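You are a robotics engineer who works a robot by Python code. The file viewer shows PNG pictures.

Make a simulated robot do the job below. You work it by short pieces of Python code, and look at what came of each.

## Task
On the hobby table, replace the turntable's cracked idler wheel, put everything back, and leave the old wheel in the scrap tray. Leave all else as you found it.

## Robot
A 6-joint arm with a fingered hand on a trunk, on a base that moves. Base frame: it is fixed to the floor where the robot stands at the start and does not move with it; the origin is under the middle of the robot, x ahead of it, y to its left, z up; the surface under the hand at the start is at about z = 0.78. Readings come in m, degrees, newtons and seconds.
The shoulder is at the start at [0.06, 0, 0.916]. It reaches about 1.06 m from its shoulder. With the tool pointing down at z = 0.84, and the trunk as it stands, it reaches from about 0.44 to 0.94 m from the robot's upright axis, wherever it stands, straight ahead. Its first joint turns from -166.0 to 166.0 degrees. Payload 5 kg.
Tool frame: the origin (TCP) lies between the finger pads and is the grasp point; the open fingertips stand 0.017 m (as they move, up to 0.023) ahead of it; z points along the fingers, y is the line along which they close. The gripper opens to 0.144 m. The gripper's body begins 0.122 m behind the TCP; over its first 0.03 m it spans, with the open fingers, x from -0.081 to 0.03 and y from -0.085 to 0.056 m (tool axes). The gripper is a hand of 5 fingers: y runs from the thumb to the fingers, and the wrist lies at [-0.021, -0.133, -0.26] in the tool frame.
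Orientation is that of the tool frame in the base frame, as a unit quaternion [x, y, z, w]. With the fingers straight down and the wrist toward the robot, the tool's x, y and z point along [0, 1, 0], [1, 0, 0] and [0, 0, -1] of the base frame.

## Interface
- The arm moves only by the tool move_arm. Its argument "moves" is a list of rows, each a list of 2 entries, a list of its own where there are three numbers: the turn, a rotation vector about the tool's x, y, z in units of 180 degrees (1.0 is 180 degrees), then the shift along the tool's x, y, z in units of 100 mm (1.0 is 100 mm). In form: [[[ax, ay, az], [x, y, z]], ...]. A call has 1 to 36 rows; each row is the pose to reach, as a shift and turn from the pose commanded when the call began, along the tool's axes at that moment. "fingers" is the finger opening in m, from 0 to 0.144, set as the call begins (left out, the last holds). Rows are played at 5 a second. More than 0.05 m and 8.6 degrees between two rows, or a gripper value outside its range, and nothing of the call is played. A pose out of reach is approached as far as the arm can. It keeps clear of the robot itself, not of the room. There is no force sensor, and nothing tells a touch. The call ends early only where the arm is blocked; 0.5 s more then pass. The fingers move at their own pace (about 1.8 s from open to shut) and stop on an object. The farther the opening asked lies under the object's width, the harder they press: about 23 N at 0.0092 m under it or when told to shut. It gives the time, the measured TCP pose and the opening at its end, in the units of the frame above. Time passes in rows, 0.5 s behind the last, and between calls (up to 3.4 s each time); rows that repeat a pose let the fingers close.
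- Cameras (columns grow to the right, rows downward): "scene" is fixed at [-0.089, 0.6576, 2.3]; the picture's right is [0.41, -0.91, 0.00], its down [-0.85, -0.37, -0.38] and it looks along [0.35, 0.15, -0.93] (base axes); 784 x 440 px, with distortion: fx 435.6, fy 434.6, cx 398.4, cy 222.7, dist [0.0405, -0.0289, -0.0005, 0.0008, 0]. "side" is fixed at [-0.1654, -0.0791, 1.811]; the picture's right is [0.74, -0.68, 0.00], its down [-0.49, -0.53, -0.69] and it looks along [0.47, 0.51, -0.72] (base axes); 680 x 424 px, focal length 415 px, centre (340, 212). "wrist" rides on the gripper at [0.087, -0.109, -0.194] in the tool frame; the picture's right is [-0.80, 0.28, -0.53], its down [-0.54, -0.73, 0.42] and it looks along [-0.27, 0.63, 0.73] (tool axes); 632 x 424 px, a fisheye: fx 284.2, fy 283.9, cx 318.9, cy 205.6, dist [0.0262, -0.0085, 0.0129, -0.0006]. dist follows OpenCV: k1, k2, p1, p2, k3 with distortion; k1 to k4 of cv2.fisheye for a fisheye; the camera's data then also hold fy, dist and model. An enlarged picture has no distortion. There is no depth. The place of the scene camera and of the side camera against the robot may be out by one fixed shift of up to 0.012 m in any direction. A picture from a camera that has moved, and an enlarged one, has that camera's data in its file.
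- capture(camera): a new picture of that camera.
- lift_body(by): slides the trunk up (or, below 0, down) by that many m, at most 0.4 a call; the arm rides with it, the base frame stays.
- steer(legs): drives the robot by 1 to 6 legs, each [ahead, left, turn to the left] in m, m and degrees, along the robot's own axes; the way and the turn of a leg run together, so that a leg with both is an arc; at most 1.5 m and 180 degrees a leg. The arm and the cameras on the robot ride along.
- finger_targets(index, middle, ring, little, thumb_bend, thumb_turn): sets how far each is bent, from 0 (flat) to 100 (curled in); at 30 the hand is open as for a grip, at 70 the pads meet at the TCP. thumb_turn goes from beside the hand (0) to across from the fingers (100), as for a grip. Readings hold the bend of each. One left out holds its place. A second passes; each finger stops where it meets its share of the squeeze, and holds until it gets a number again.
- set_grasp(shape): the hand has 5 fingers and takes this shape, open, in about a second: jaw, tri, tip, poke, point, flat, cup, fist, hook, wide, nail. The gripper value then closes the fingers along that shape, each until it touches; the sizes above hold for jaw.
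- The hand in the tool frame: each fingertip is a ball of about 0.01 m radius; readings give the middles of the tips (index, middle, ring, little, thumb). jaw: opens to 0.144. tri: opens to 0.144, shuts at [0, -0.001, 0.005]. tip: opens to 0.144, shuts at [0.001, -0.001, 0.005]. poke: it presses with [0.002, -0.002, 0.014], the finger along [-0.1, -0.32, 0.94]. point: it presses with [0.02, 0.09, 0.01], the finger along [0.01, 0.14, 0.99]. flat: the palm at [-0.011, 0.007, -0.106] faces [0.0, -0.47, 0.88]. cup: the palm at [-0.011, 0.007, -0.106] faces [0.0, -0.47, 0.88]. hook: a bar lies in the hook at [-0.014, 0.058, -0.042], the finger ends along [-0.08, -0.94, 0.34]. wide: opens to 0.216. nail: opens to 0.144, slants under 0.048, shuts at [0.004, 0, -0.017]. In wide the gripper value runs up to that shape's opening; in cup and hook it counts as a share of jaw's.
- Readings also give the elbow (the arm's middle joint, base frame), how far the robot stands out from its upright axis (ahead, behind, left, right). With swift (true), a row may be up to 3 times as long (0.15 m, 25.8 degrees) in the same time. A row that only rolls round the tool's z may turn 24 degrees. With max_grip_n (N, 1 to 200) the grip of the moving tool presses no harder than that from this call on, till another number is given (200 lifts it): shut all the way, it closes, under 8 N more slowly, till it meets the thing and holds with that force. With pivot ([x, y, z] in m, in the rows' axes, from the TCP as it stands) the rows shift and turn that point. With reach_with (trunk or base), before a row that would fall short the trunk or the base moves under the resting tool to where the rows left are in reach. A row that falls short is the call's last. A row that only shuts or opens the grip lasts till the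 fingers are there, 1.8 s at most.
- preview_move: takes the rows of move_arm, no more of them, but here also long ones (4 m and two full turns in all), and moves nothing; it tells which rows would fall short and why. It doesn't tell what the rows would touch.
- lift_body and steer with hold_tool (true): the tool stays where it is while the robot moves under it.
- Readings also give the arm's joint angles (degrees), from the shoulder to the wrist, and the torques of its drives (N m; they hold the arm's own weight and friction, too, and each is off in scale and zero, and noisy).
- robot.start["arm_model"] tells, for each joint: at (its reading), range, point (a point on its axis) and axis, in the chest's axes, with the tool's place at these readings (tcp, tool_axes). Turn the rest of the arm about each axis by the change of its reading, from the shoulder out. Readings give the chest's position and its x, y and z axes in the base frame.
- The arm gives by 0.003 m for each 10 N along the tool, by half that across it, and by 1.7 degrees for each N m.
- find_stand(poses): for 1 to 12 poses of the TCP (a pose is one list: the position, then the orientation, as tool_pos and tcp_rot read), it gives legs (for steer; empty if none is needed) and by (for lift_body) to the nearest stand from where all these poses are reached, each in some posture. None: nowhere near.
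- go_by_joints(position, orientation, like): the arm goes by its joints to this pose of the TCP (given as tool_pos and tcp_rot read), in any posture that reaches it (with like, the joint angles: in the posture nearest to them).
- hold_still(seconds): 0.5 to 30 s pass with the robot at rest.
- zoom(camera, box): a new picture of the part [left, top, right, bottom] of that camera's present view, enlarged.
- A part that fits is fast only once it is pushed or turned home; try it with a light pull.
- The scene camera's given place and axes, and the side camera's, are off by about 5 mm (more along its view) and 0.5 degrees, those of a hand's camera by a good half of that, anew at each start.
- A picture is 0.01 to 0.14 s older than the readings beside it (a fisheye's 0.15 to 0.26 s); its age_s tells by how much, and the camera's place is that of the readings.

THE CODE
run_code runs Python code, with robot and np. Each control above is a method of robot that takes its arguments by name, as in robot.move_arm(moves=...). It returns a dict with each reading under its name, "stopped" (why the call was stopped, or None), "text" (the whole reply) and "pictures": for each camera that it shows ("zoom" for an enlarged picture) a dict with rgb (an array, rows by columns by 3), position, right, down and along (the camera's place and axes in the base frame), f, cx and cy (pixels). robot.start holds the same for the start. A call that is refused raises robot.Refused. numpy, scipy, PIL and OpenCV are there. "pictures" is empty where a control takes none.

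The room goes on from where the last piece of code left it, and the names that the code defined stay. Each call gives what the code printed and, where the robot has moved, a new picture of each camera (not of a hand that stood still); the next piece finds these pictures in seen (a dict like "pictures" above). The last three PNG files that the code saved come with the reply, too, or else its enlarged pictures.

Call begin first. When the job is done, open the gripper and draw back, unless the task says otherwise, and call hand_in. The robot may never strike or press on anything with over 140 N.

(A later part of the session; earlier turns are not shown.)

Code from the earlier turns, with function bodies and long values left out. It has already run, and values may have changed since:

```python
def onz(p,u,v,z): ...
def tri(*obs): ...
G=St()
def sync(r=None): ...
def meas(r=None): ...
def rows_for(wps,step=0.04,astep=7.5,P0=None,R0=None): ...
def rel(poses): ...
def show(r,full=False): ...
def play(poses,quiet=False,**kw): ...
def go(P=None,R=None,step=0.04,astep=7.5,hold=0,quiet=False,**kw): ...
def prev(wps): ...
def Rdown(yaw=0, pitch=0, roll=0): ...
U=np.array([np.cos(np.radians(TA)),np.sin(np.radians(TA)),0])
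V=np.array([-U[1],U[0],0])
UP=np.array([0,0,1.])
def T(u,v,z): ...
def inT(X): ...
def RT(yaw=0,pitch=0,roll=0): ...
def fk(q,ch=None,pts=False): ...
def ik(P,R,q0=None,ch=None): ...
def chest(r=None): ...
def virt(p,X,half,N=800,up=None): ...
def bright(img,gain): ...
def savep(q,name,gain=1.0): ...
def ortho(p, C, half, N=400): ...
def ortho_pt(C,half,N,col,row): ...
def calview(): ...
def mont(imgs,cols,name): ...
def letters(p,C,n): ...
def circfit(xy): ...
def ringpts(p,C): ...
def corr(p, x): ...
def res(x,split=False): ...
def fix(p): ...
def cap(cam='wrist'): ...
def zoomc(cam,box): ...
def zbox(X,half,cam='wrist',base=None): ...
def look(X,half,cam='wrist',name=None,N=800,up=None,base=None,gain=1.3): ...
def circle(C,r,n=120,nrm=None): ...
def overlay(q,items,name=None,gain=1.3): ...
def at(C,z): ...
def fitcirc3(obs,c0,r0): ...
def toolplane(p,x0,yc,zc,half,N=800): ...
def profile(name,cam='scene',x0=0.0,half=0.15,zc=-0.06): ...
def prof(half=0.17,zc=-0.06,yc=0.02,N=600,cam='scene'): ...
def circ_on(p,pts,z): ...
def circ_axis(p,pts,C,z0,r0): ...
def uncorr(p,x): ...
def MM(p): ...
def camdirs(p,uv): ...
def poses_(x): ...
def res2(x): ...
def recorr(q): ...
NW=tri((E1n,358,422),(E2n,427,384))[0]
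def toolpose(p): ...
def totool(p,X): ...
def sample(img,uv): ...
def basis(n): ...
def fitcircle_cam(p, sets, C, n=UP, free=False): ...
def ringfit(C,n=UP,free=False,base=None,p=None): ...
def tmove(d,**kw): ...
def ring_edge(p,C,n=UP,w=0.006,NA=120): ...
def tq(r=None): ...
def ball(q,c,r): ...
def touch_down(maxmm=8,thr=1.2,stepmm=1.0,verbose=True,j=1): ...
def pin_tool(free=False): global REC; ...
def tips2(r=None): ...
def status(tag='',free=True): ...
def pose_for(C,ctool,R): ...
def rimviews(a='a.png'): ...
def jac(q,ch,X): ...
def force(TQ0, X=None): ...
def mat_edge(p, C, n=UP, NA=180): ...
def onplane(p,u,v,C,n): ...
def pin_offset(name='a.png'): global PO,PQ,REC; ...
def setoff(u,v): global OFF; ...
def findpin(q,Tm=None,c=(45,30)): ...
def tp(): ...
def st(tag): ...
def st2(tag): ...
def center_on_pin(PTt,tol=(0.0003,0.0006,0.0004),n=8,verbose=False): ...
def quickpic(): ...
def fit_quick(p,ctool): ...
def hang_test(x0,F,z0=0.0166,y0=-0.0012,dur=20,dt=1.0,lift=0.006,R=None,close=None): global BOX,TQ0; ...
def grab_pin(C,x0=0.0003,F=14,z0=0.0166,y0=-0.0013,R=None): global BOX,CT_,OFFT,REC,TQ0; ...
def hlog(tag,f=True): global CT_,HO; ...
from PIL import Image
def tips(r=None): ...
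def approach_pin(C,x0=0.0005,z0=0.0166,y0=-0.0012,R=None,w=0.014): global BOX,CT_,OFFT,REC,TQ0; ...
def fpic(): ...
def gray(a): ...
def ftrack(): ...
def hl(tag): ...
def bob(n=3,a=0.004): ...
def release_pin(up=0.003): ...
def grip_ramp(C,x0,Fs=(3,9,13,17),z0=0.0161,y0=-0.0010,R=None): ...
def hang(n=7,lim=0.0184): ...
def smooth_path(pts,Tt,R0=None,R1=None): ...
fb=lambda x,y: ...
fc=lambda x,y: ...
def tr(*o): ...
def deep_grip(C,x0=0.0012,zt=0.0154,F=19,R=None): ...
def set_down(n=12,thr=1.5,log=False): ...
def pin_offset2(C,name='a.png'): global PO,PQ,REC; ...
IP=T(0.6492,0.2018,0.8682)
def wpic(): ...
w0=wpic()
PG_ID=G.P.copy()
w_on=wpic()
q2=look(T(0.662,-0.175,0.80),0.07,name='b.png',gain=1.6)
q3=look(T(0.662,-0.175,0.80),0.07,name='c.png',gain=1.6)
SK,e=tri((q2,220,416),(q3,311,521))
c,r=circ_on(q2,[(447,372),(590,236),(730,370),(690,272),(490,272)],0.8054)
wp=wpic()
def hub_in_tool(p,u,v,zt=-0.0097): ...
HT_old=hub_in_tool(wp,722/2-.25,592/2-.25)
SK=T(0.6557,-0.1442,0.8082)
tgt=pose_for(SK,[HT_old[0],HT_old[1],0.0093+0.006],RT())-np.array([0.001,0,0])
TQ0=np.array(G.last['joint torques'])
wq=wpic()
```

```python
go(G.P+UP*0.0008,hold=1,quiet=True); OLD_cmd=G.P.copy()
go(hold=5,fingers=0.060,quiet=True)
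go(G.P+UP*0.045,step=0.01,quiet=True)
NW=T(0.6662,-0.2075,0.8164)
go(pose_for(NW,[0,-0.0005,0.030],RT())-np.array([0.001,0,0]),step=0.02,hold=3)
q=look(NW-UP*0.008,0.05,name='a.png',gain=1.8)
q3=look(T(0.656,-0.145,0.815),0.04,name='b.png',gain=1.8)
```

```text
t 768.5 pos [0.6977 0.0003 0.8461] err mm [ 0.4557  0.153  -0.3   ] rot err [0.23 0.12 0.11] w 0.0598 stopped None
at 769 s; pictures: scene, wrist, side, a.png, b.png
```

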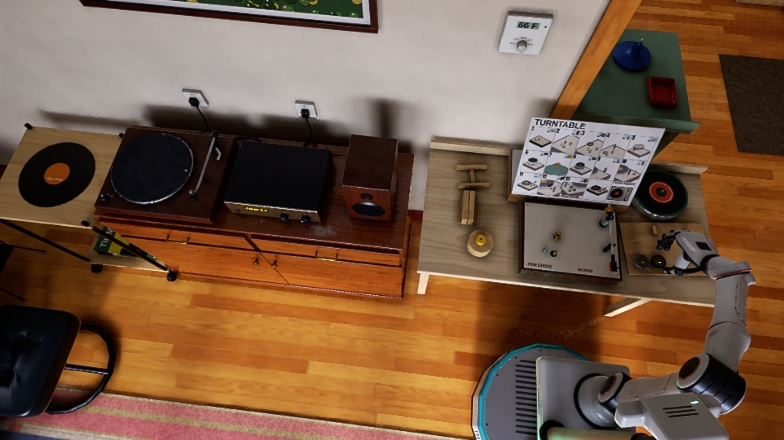

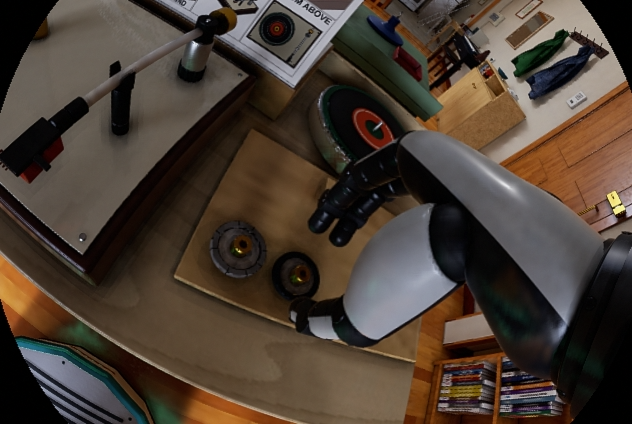

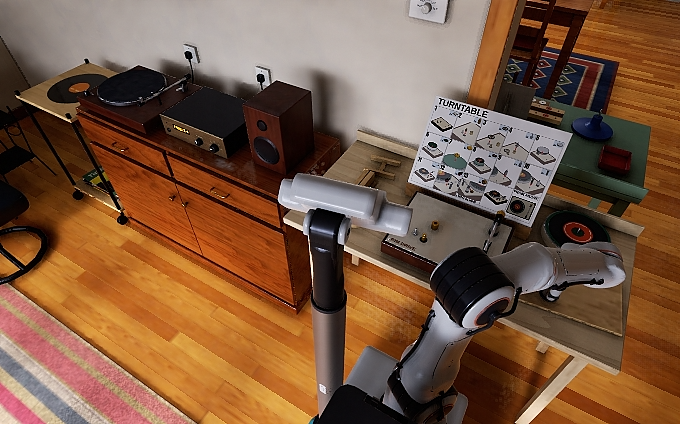

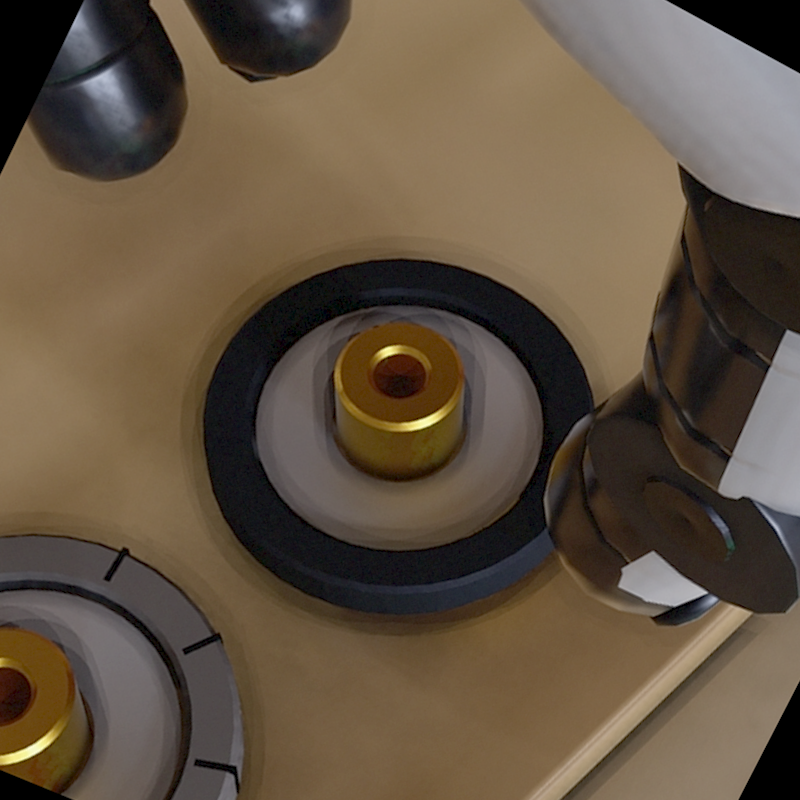

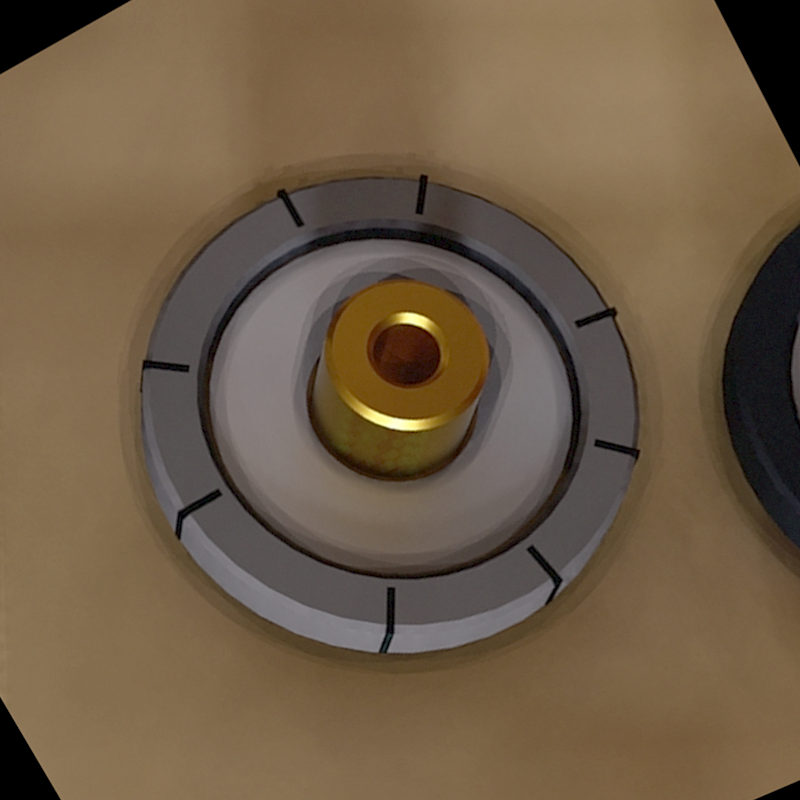

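```python
X,e=tri((q2,604,354),(q,399,372)); print(inT(X),e)
OLD=onz(q3,407,349,0.8272); print('old',inT(OLD))
X=onz(q,399,372,0.8164); ht=totool(q['raw'],X); print(inT(X),ht*1000)
HT=np.array([0.0003,-0.0008,-0.0097])
tmove(ht-HT-[0,0,0.004],step=0.01,hold=2,quiet=True); TQ0=np.array(G.last['joint torques'])
tmove([0,0,0.004],step=0.002,hold=2,quiet=True); print(force(TQ0),meas()[0][2])
wq=wpic(); mont([bright(w0['rgb'],2.0),bright(wq['rgb'],2.0)],2,'a.png')
```

```text
[ 0.6683 -0.2092  0.8105] [0.0001 0.0001]
old [ 0.6558 -0.1442  0.8272]
[ 0.6654 -0.2068  0.8164] [-0.2169 -0.5435 29.6076]
[-1.3  0.3  1.3] 0.8073
at 771 s; pictures: scene, wrist, side, a.png
```

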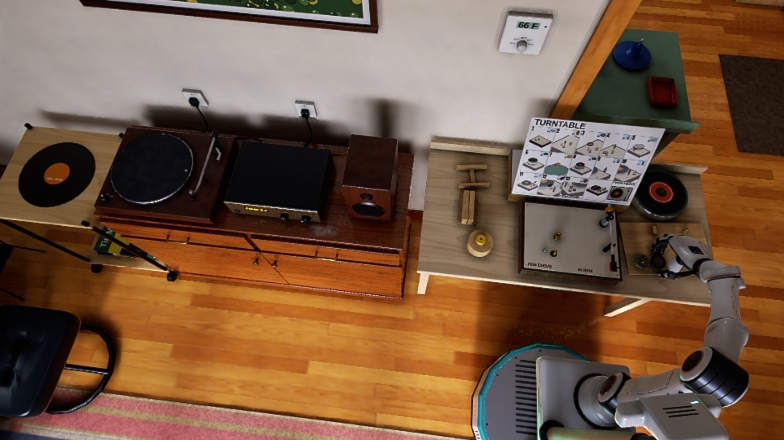

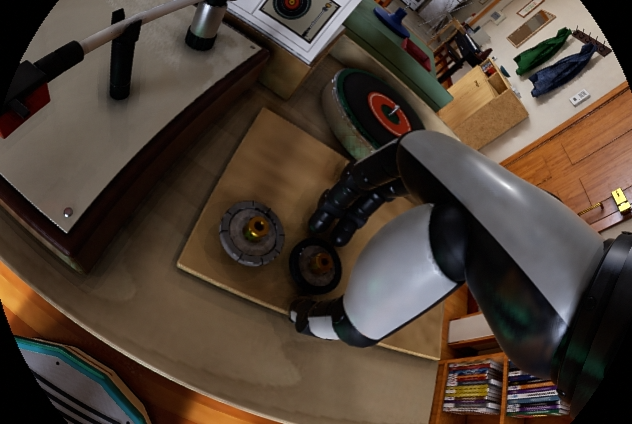

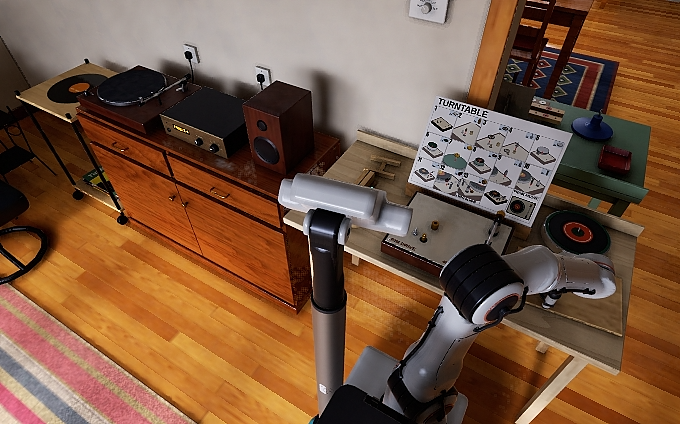

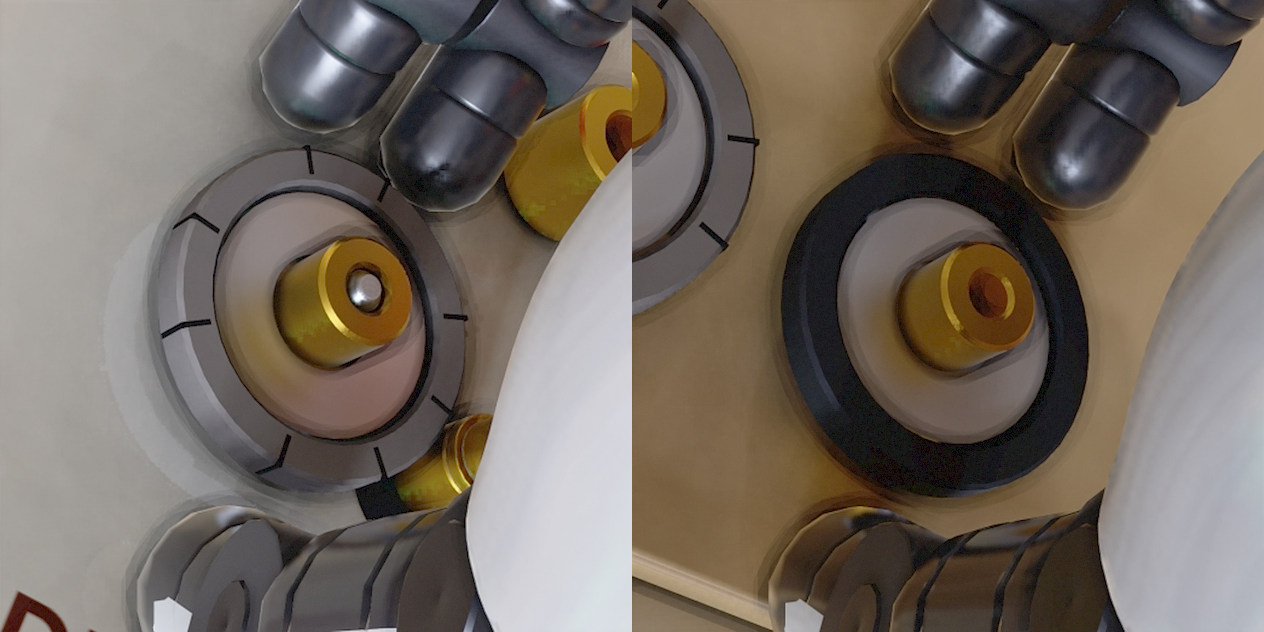

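```python
tmove([0.0005,0,0.0007],hold=1,quiet=True); print(force(TQ0))
go(hold=8,fingers=0.0,max_grip_n=6,quiet=True); print(tips(),G.last['width'],force(TQ0))
wa=wpic()
for i in range(3):
    go(G.P+UP*0.003,step=0.0015,hold=1,quiet=True); print(force(TQ0),G.last['width'])
go(G.P+UP*0.025,step=0.005,hold=2,quiet=True)
wb=wpic(); mont([bright(wp['rgb'],2.0),bright(wa['rgb'],2.0),bright(wb['rgb'],2.0)],2,'a.png')
```

```text
[ 0.8  0.1 -1. ]
I(11.9,30.7,5.8) M(-13.0,30.7,4.7) R(-36.4,-7.5,-93.0) L(-51.8,-7.9,-99.8) T(0.0,-34.1,3.8) 0.0429 [-0.3  0.3 -0.2]
[-0.8  0.2  0.5] 0.0429
[-0.2  0.4  1.1] 0.0429
[-0.4 -0.1  0.1] 0.0429
at 778 s; pictures: scene, wrist, side, a.png
```

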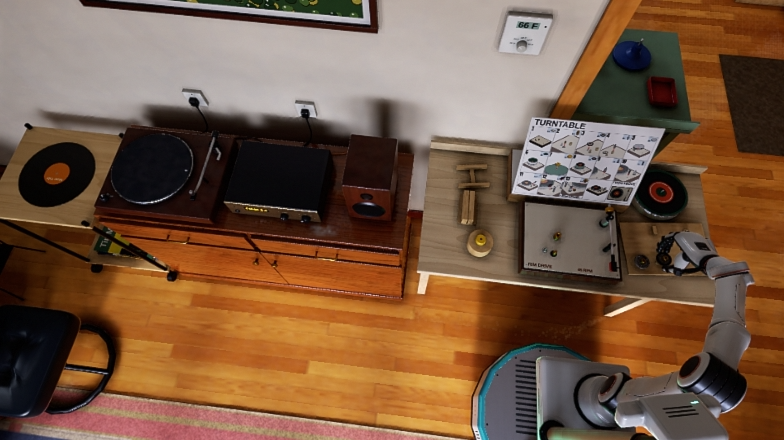

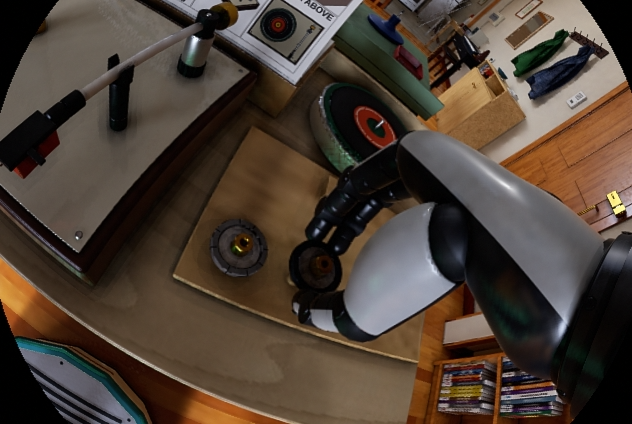

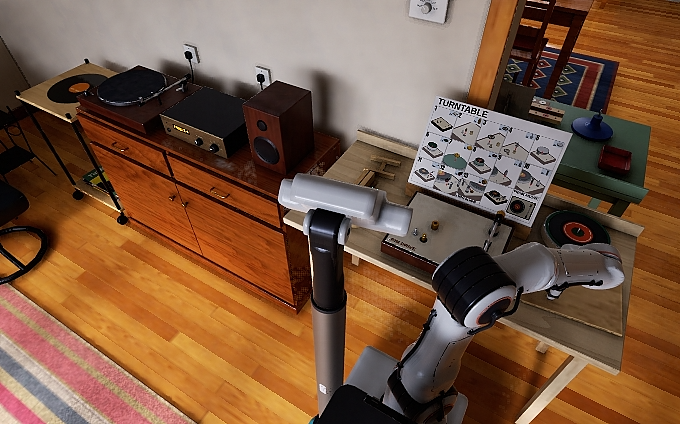

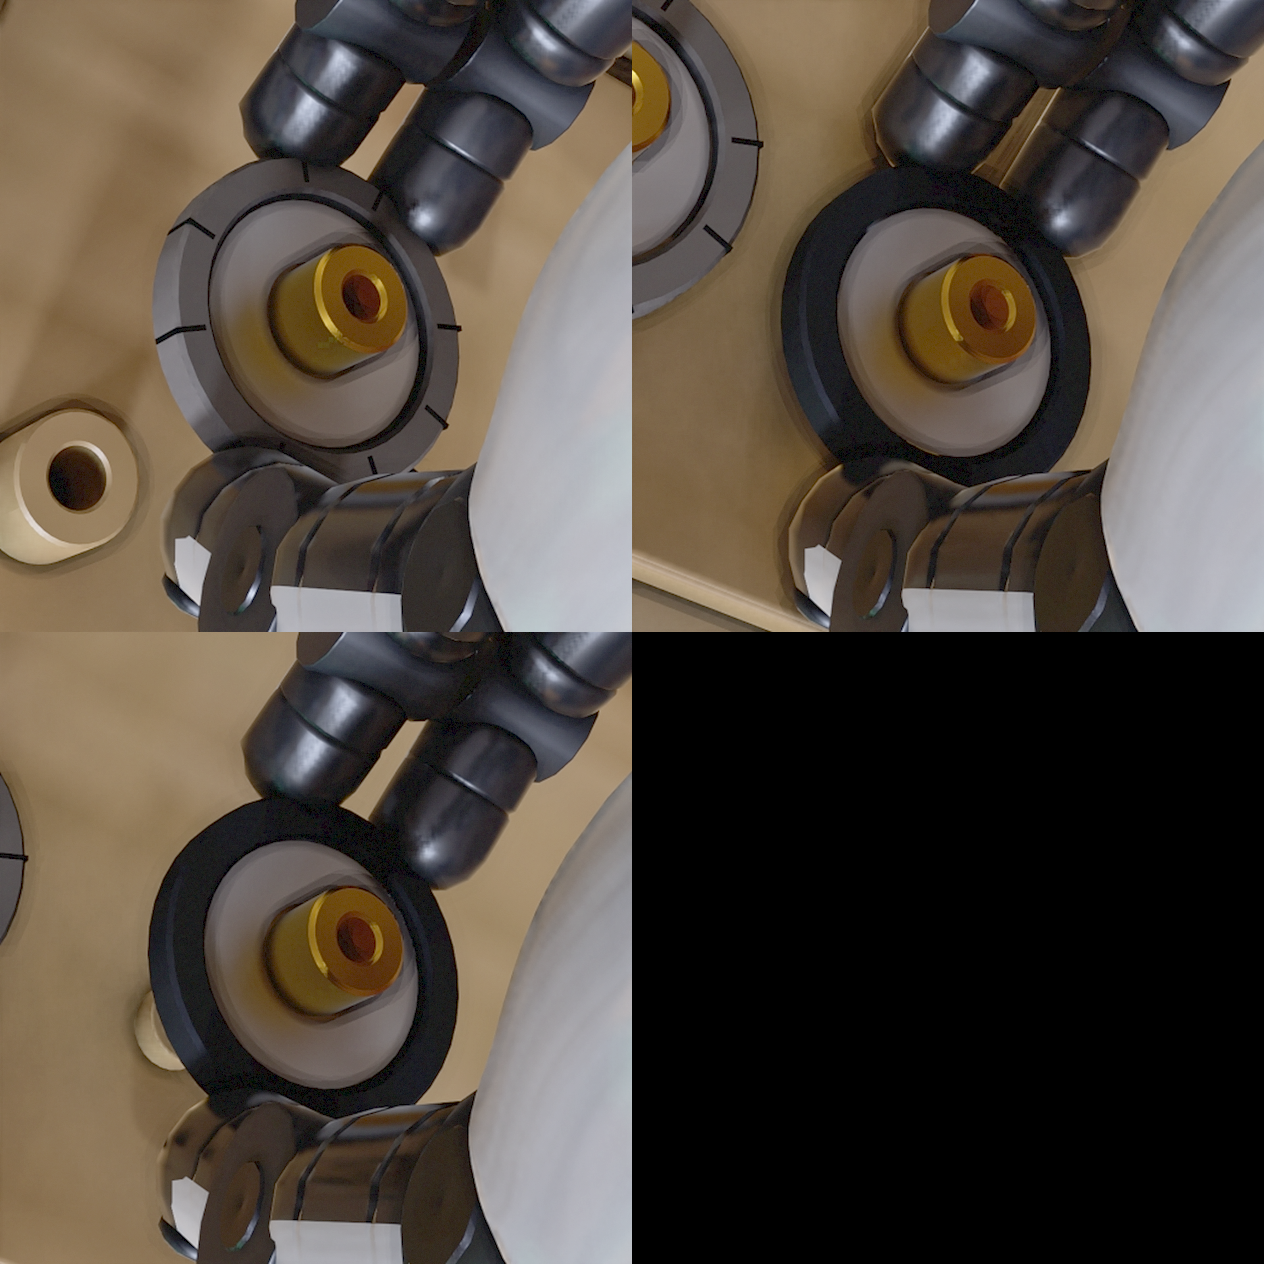

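```python
HT_new=hub_in_tool(wb,356,306); print('new',HT_new*1000,'old on post',hub_in_tool(w_on,362,294)*1000)
Pt=PG_ID+G.R.apply(hub_in_tool(w_on,362,294)-HT_new); print(inT(Pt),inT(PG_ID))
play(rows_for([(at(G.P,0.965),RT(),0.025),(T(0.66,0.10,0.965),RT(),0.03),(at(Pt,0.94),RT(),0.02)]),quiet=True); go(hold=3)
q=look(at(IP,0.875),0.04,name='a.png',gain=1.8); wc=wpic()
mont([bright(wb['rgb'],2.0),bright(wc['rgb'],2.0)],2,'b.png')
```

```text
new [ 1.1818 -3.276  -9.7   ] old on post [ 0.8407 -1.1287 -9.7   ]
[0.6497 0.2006 0.8587] [0.6476 0.2009 0.8587]
t 784.0 pos [0.5617 0.3844 0.9397] err mm [ 1.0132 -0.3428 -0.3   ] rot err [0.23 0.12 0.11] w 0.0402 stopped None
at 784 s; pictures: scene, wrist, side, a.png, b.png
```

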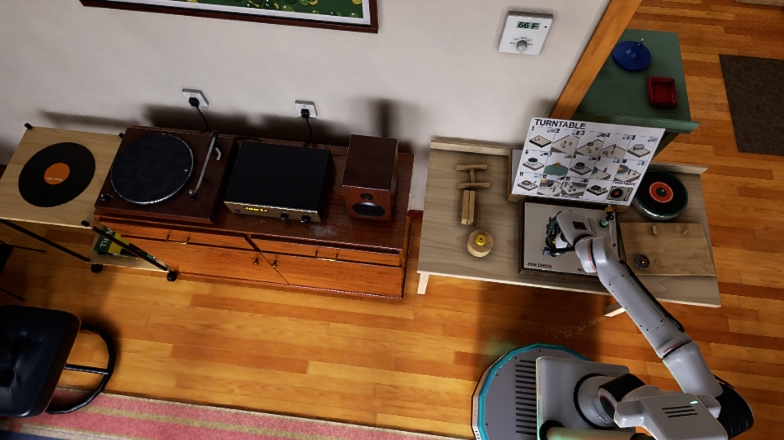

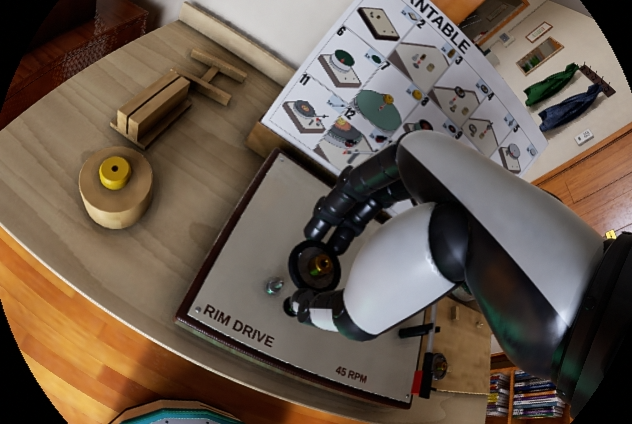

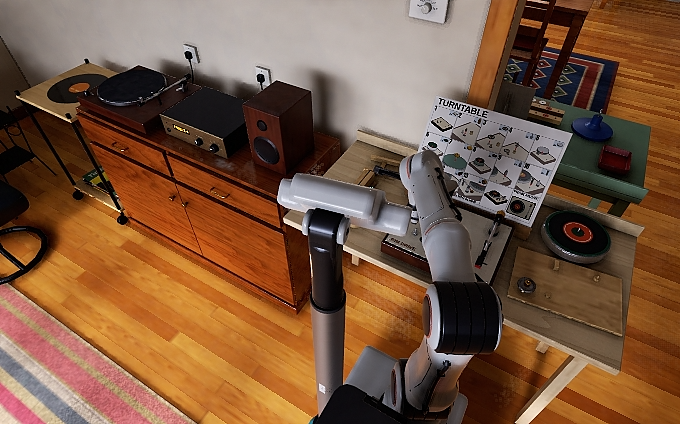

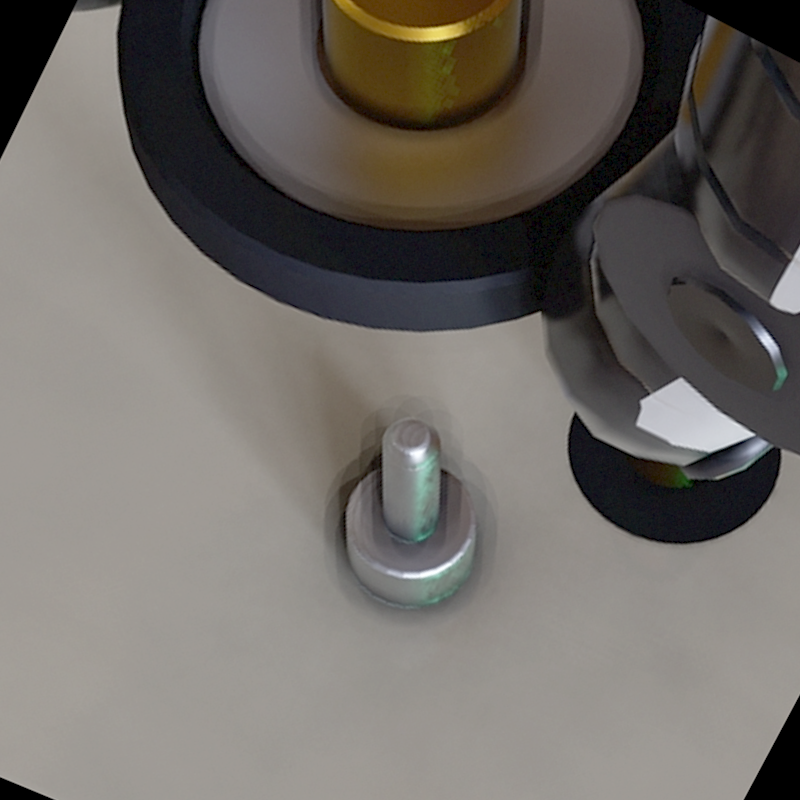

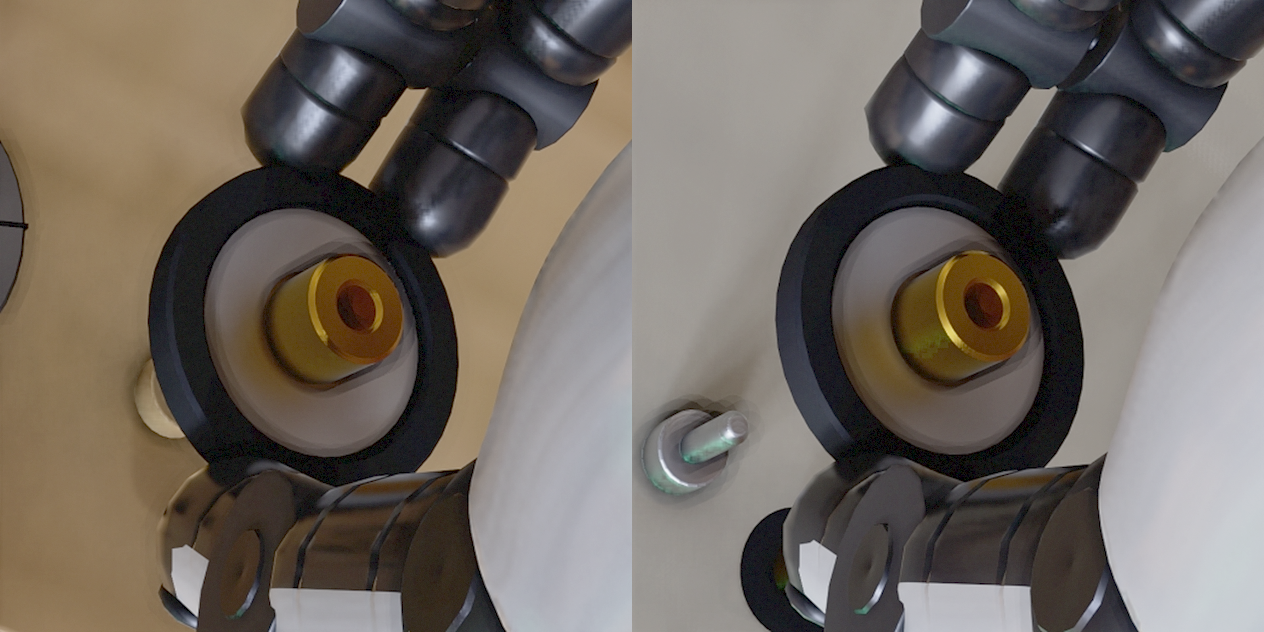

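```python
X=onz(q,411,436,0.8684); pt=totool(q['raw'],X); print('post',inT(X),pt*1000)
Xb=onz(q,411,521,0.8493); print('shoulder',inT(Xb),totool(q['raw'],Xb)*1000)
HT_new=hub_in_tool(wc,350.5,306.5); print('hub',HT_new*1000, 'old ref',hub_in_tool(w_on,362,294.5)*1000)
d=pt-HT_new; print(d*1000)
tmove([d[0],d[1],0.012],step=0.012,hold=2,quiet=True)
q=look(at(IP,0.875),0.04,name='a.png',gain=1.8); wc=wpic()
Image.fromarray(bright(wc['rgb'],2.0)).resize((1264,1264),Image.BICUBIC).save('b.png'); print(inT(G.P))
```

```text
post [0.648  0.2013 0.8684] [ 1.3263 -2.0506 71.3952]
shoulder [0.6478 0.2013 0.8493] [ 1.3195 -2.2054 90.4953]
hub [ 1.9697 -3.7978 -9.7   ] old ref [ 0.8178 -1.1977 -9.7   ]
[-0.6435  1.7472 81.0952]
[0.6515 0.2    0.928 ]
at 785 s; pictures: scene, wrist, side, a.png, b.png
```

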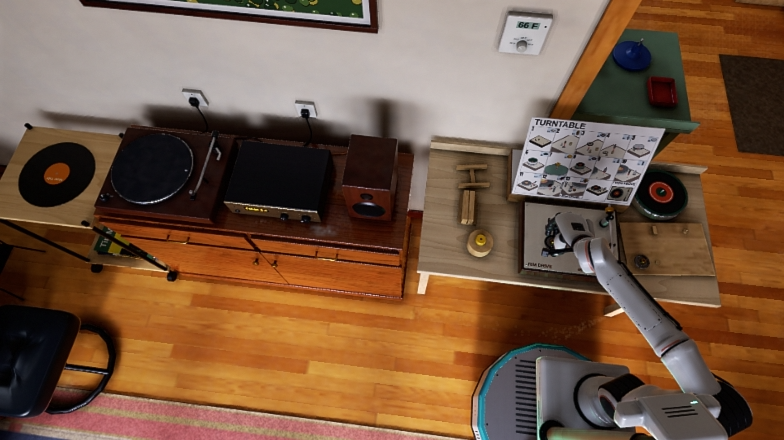

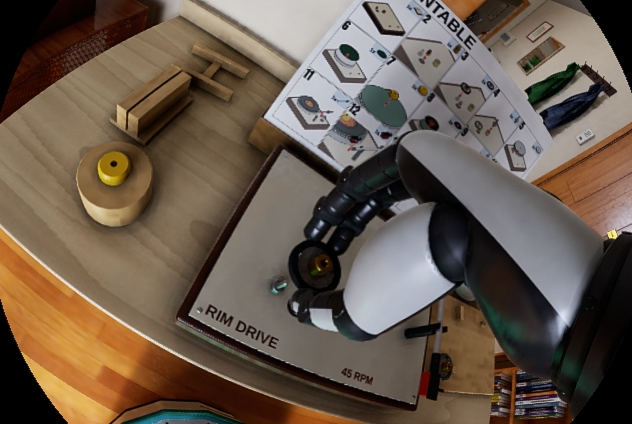

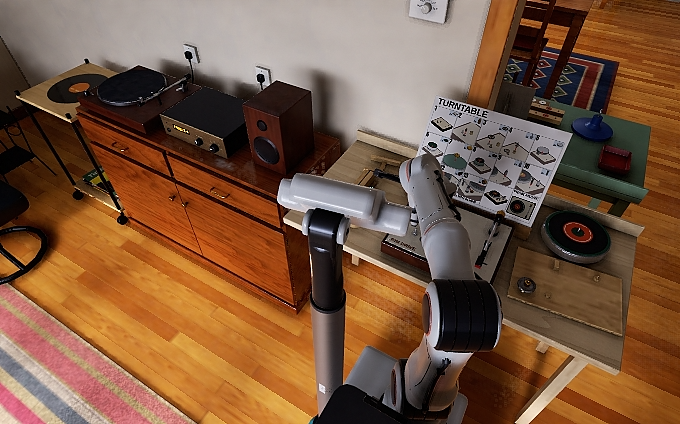

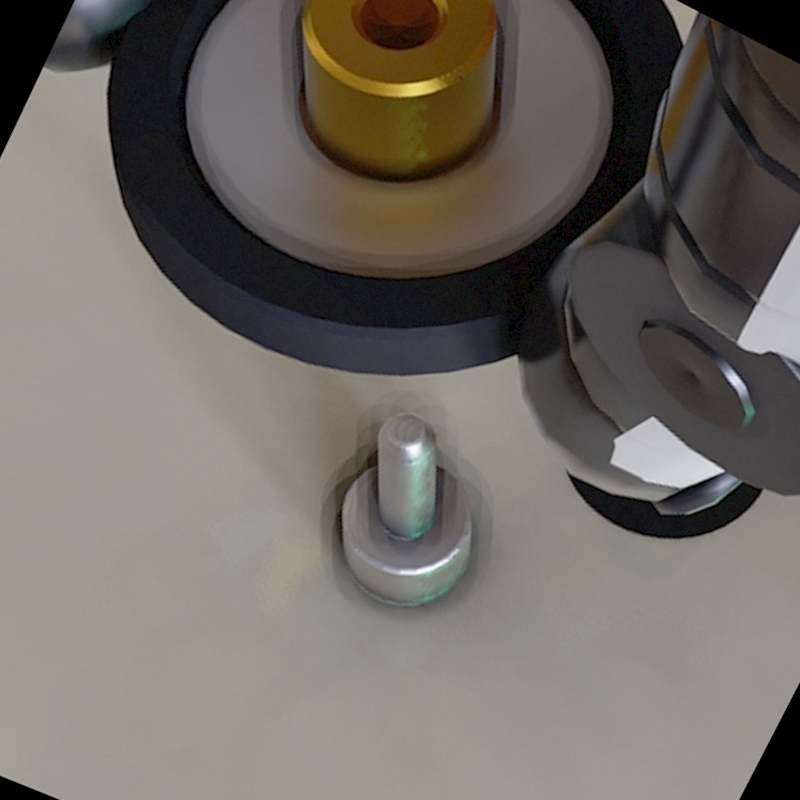

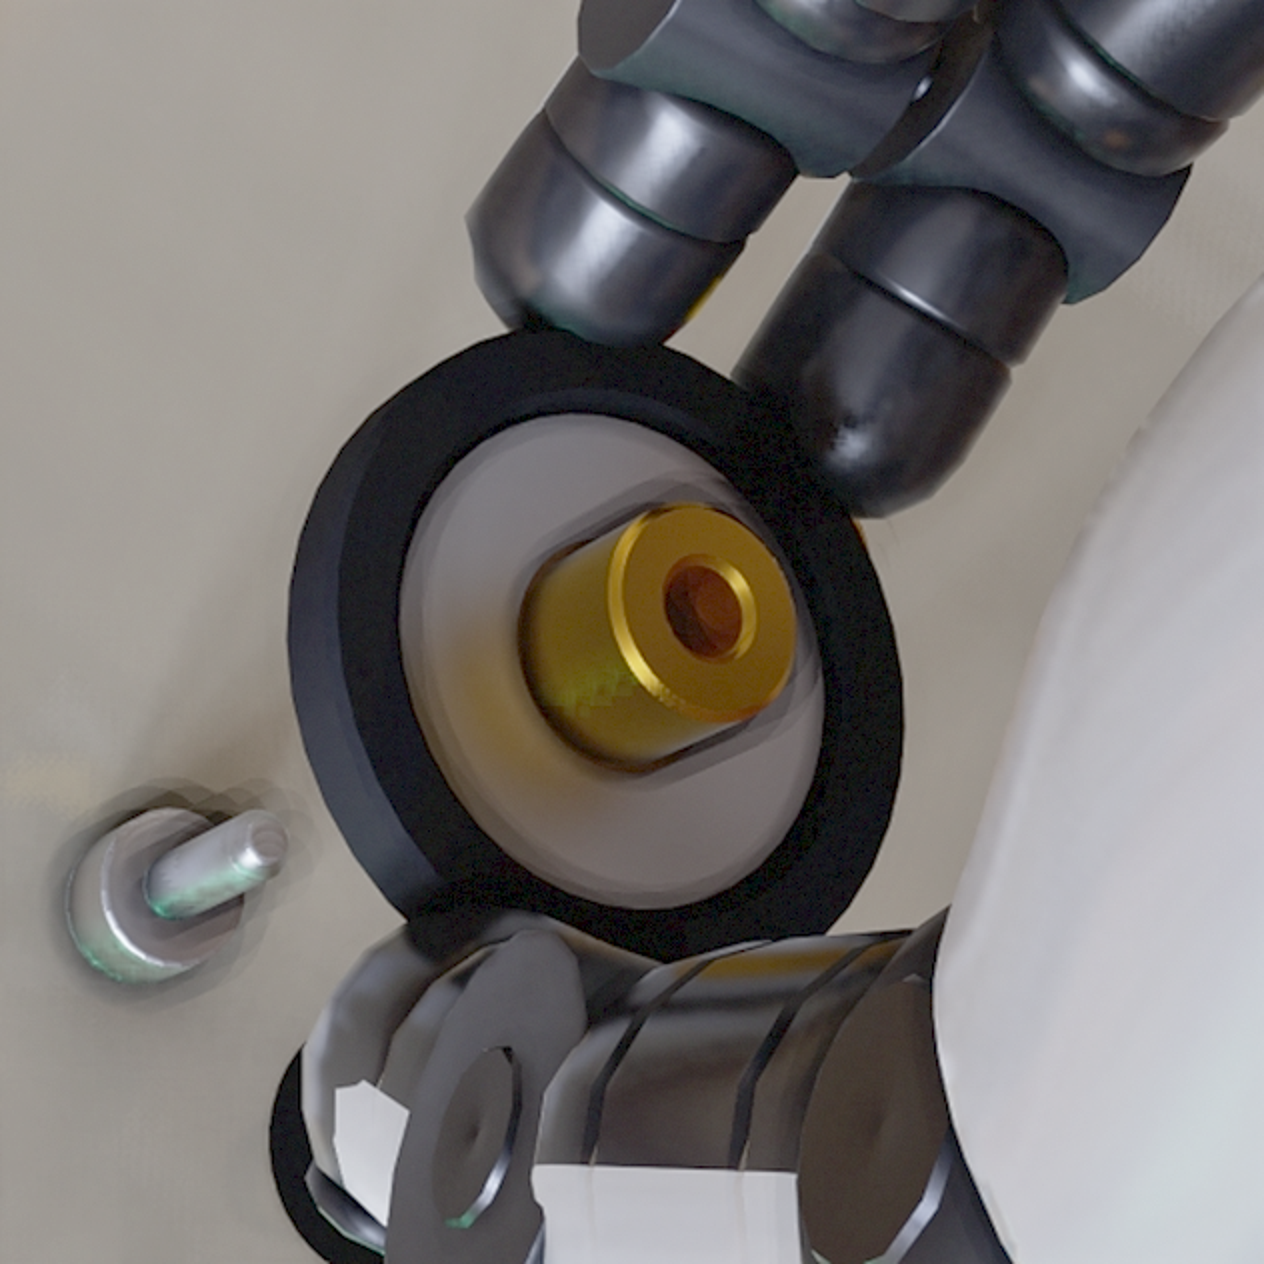

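```python
X=onz(q,406,429,0.8684); pt=totool(q['raw'],X); HT_new=hub_in_tool(wc,703/2-.25,611/2-.25); d=pt-HT_new; print(inT(X),pt*1000,HT_new*1000,d*1000)
tmove([d[0],d[1],0],hold=0,quiet=True)
go(at(G.P,0.8805),step=0.012,hold=2); TQ0=np.array(G.last['joint torques']); print(inT(G.P))
ims=[bright(wpic()['rgb'],2.0)]
for i in range(9):
    go(G.P-UP*0.001,hold=1,quiet=True); f=force(TQ0); print(round(G.P[2],4),meas()[0][2],f)
    if f[2]<-3.8: break
ims.append(bright(wpic()['rgb'],2.0)); mont(ims,2,'a.png')
```

```text
[0.649  0.2011 0.8684] [ 0.9882 -3.6416 59.3357] [ 1.9166 -3.566  -9.7   ] [-0.9284 -0.0756 69.0357]
t 786.8 pos [0.5645 0.3842 0.8799] err mm [ 1.7498  0.4609 -0.6   ] rot err [0.14 0.18 0.11] w 0.0402 stopped None
[0.6514 0.199  0.8805]
0.8795 0.8799 [-0.7  0.2 -0.3]
0.8785 0.8795 [-0.4 -0.4 -2.2]
0.8775 0.8789 [ 0.1 -0.5 -5.5]
at 788 s; pictures: scene, wrist, side, a.png
```

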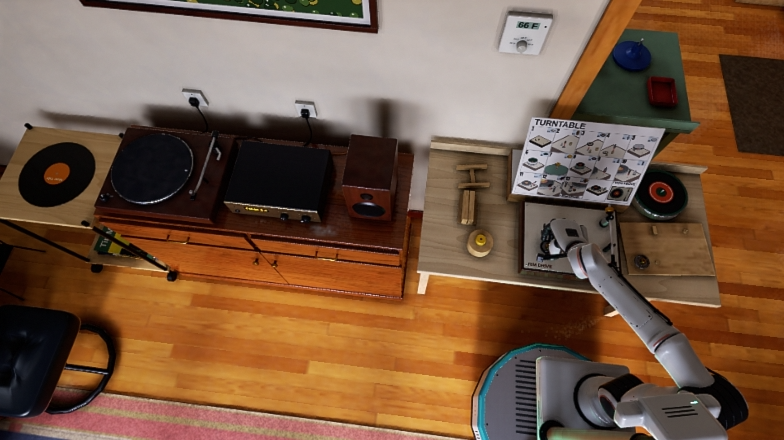

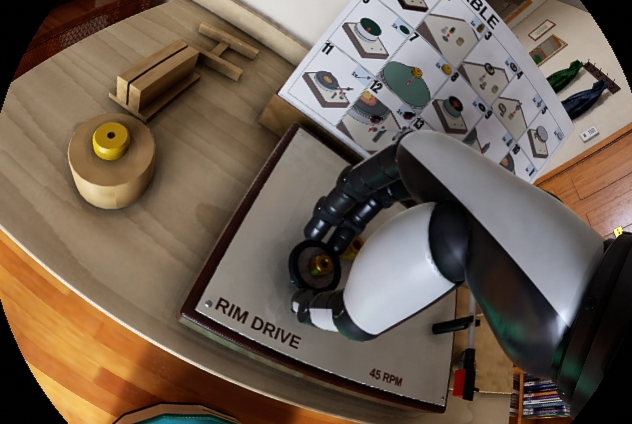

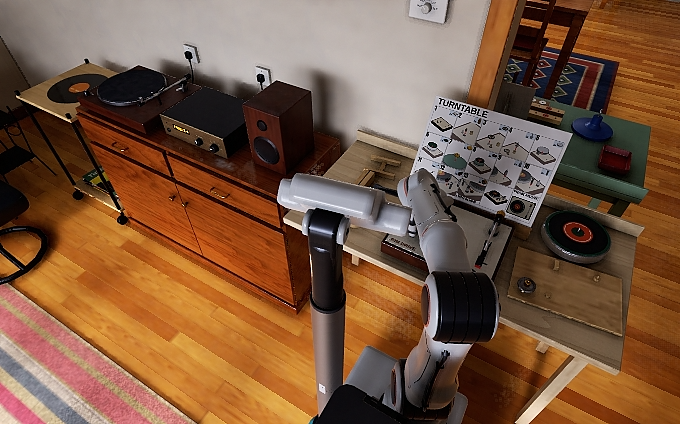

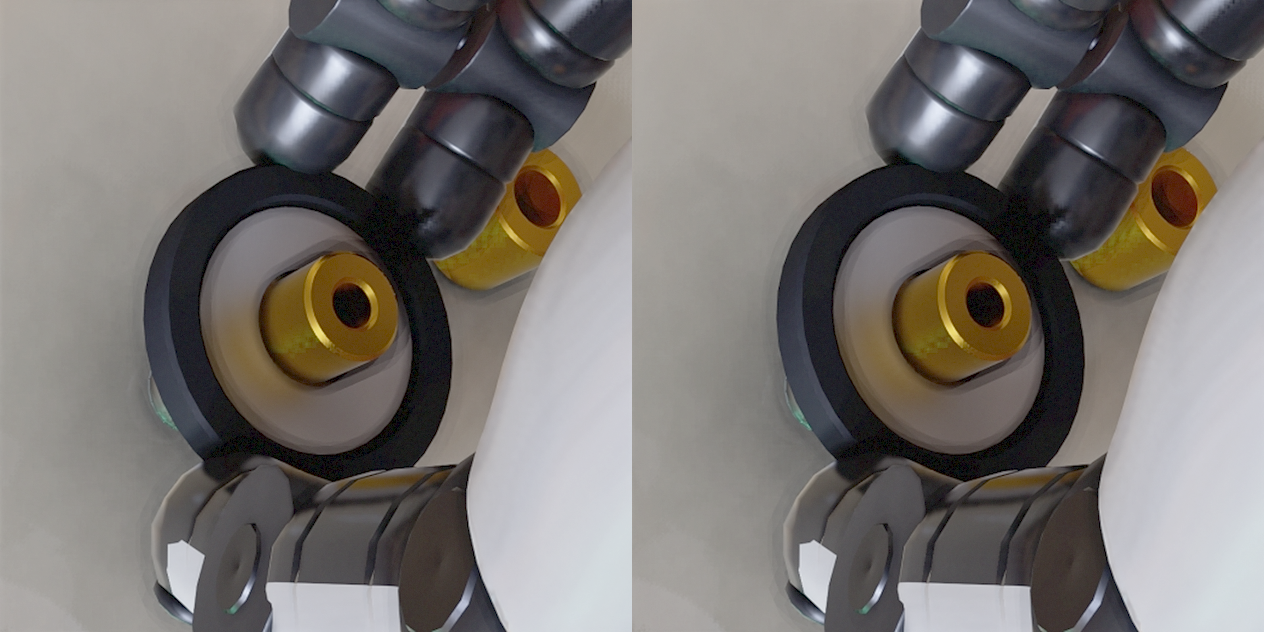

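```python
H2=hub_in_tool(wc,703/2-.25,611/2-.25,zt=-0.0076); print(H2*1000)
go(at(G.P,0.8815),hold=1,quiet=True)
tmove([HT_new[0]-H2[0],HT_new[1]-H2[1],0],hold=2,quiet=True); TQ0=np.array(G.last['joint torques']); print(inT(G.P))
ims=[bright(wpic()['rgb'],2.0)]
for i in range(10):
    go(G.P-UP*0.001,hold=1,quiet=True); f=force(TQ0); print(round(G.P[2],4),meas()[0][2],f)
    if f[2]<-3.8: break
ims.append(bright(wpic()['rgb'],2.0)); mont(ims,2,'a.png')
```

```text
[ 0.8901 -2.3244 -7.6   ]
[0.6502 0.2001 0.8815]
0.8805 0.8809 [-0.6  0.2  0.8]
0.8795 0.8779 [ 0.8 -0.2 -0.8]
0.8785 0.8774 [-0.1  0.6 -0.2]
0.8775 0.8769 [-0.1 -0.8 -0.8]
0.8765 0.8784 [ 0.7 -1.1 -2.7]
0.8755 0.8758 [ 1.1 -1.1 -1.6]
0.8745 0.8751 [ 1.6 -1.3 -2.4]
0.8735 0.8736 [ 0.4 -1.7 -1.3]
0.8725 0.8709 [ 1.  -1.5 -1.7]
0.8715 0.8707 [ 1.7 -1.1 -2.6]
at 795 s; pictures: scene, wrist, side, a.png
```

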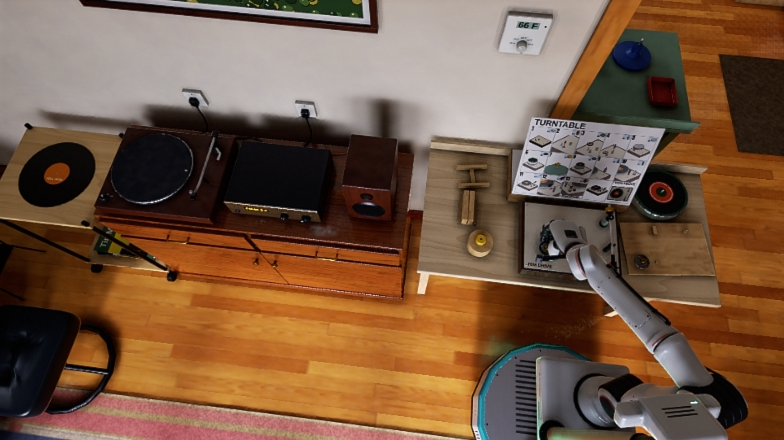

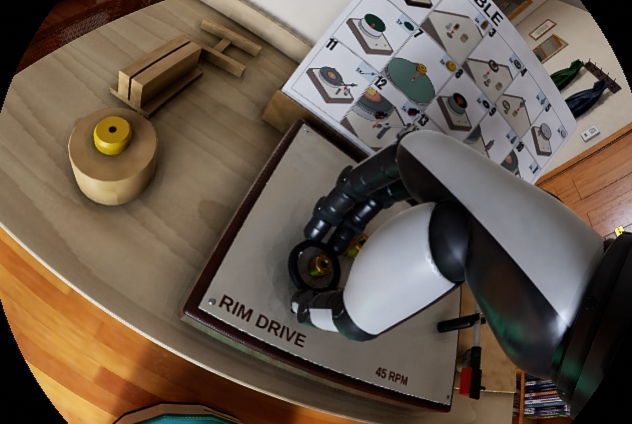

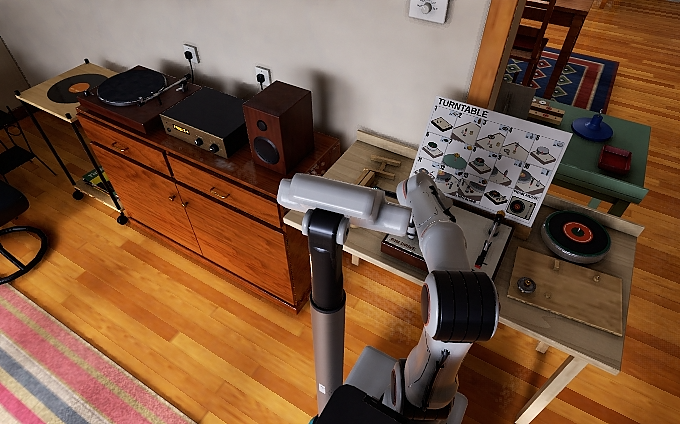

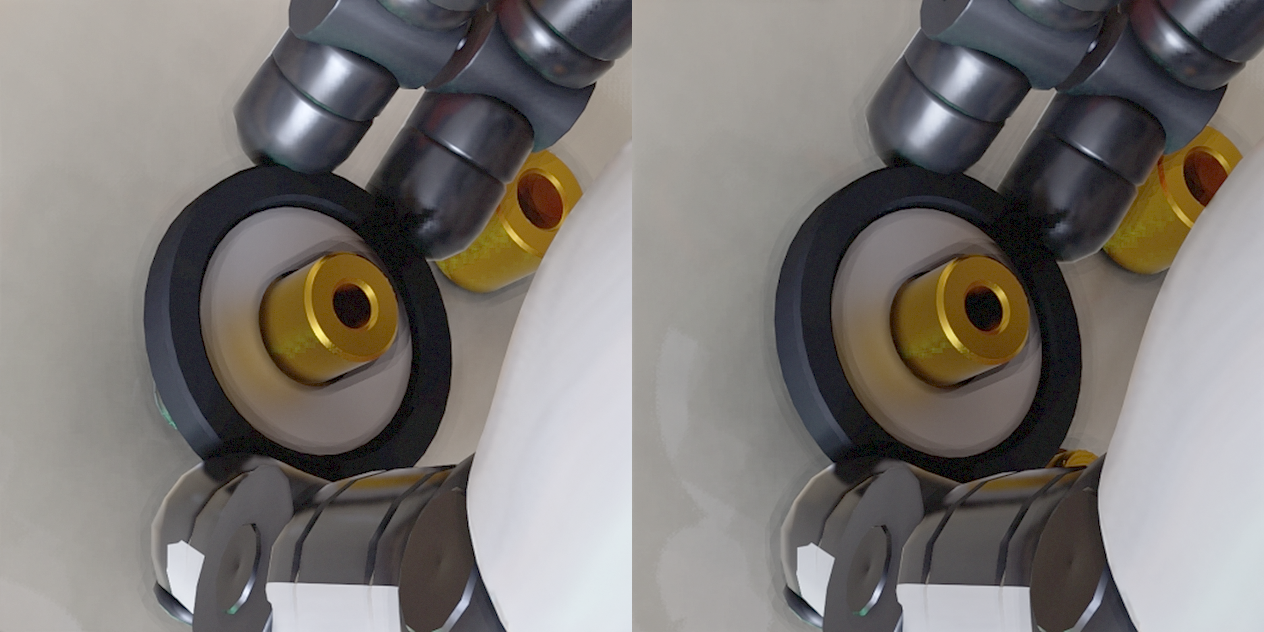

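```python
go(G.P-U*0.0006+V*0.0006,hold=0,quiet=True)
for i in range(16):
    go(G.P-UP*0.001,hold=0,quiet=True); f=force(TQ0); print(round(G.P[2],4),meas()[0][2],f)
    if f[2]<-5.5: break
go(hold=1,quiet=True); print(force(TQ0))
mont([bright(w_on['rgb'],2.0),bright(wpic()['rgb'],2.0)],2,'a.png')
```

```text
0.8705 0.8697 [-0.6  0.   0.5]
0.8695 0.869 [ 0.3 -0.1 -0.2]
0.8685 0.869 [-0.3 -0.2  0.4]
0.8675 0.8671 [-0.1 -0.4 -0.3]
0.8665 0.8667 [-0.6  0.7  0. ]
0.8655 0.8662 [ 0.5 -0.1 -1. ]
0.8645 0.8646 [ 0.1 -0.2 -0.3]
0.8635 0.8639 [ 0.1 -0.9 -0.4]
0.8625 0.8632 [-0.1  0.5 -0.3]
0.8615 0.8614 [ 0.5  0.  -0.7]
0.8605 0.861 [ 0.3 -0.4 -0.3]
0.8595 0.8606 [-0.1 -1.  -0.7]
0.8585 0.8603 [ 0.8 -1.  -2.8]
0.8575 0.8593 [-2.2 -1.  -4.3]
0.8565 0.8599 [-1.1  0.7 -6.4]
[-0.2  0.7 -7. ]
at 802 s; pictures: scene, wrist, side, a.png
```

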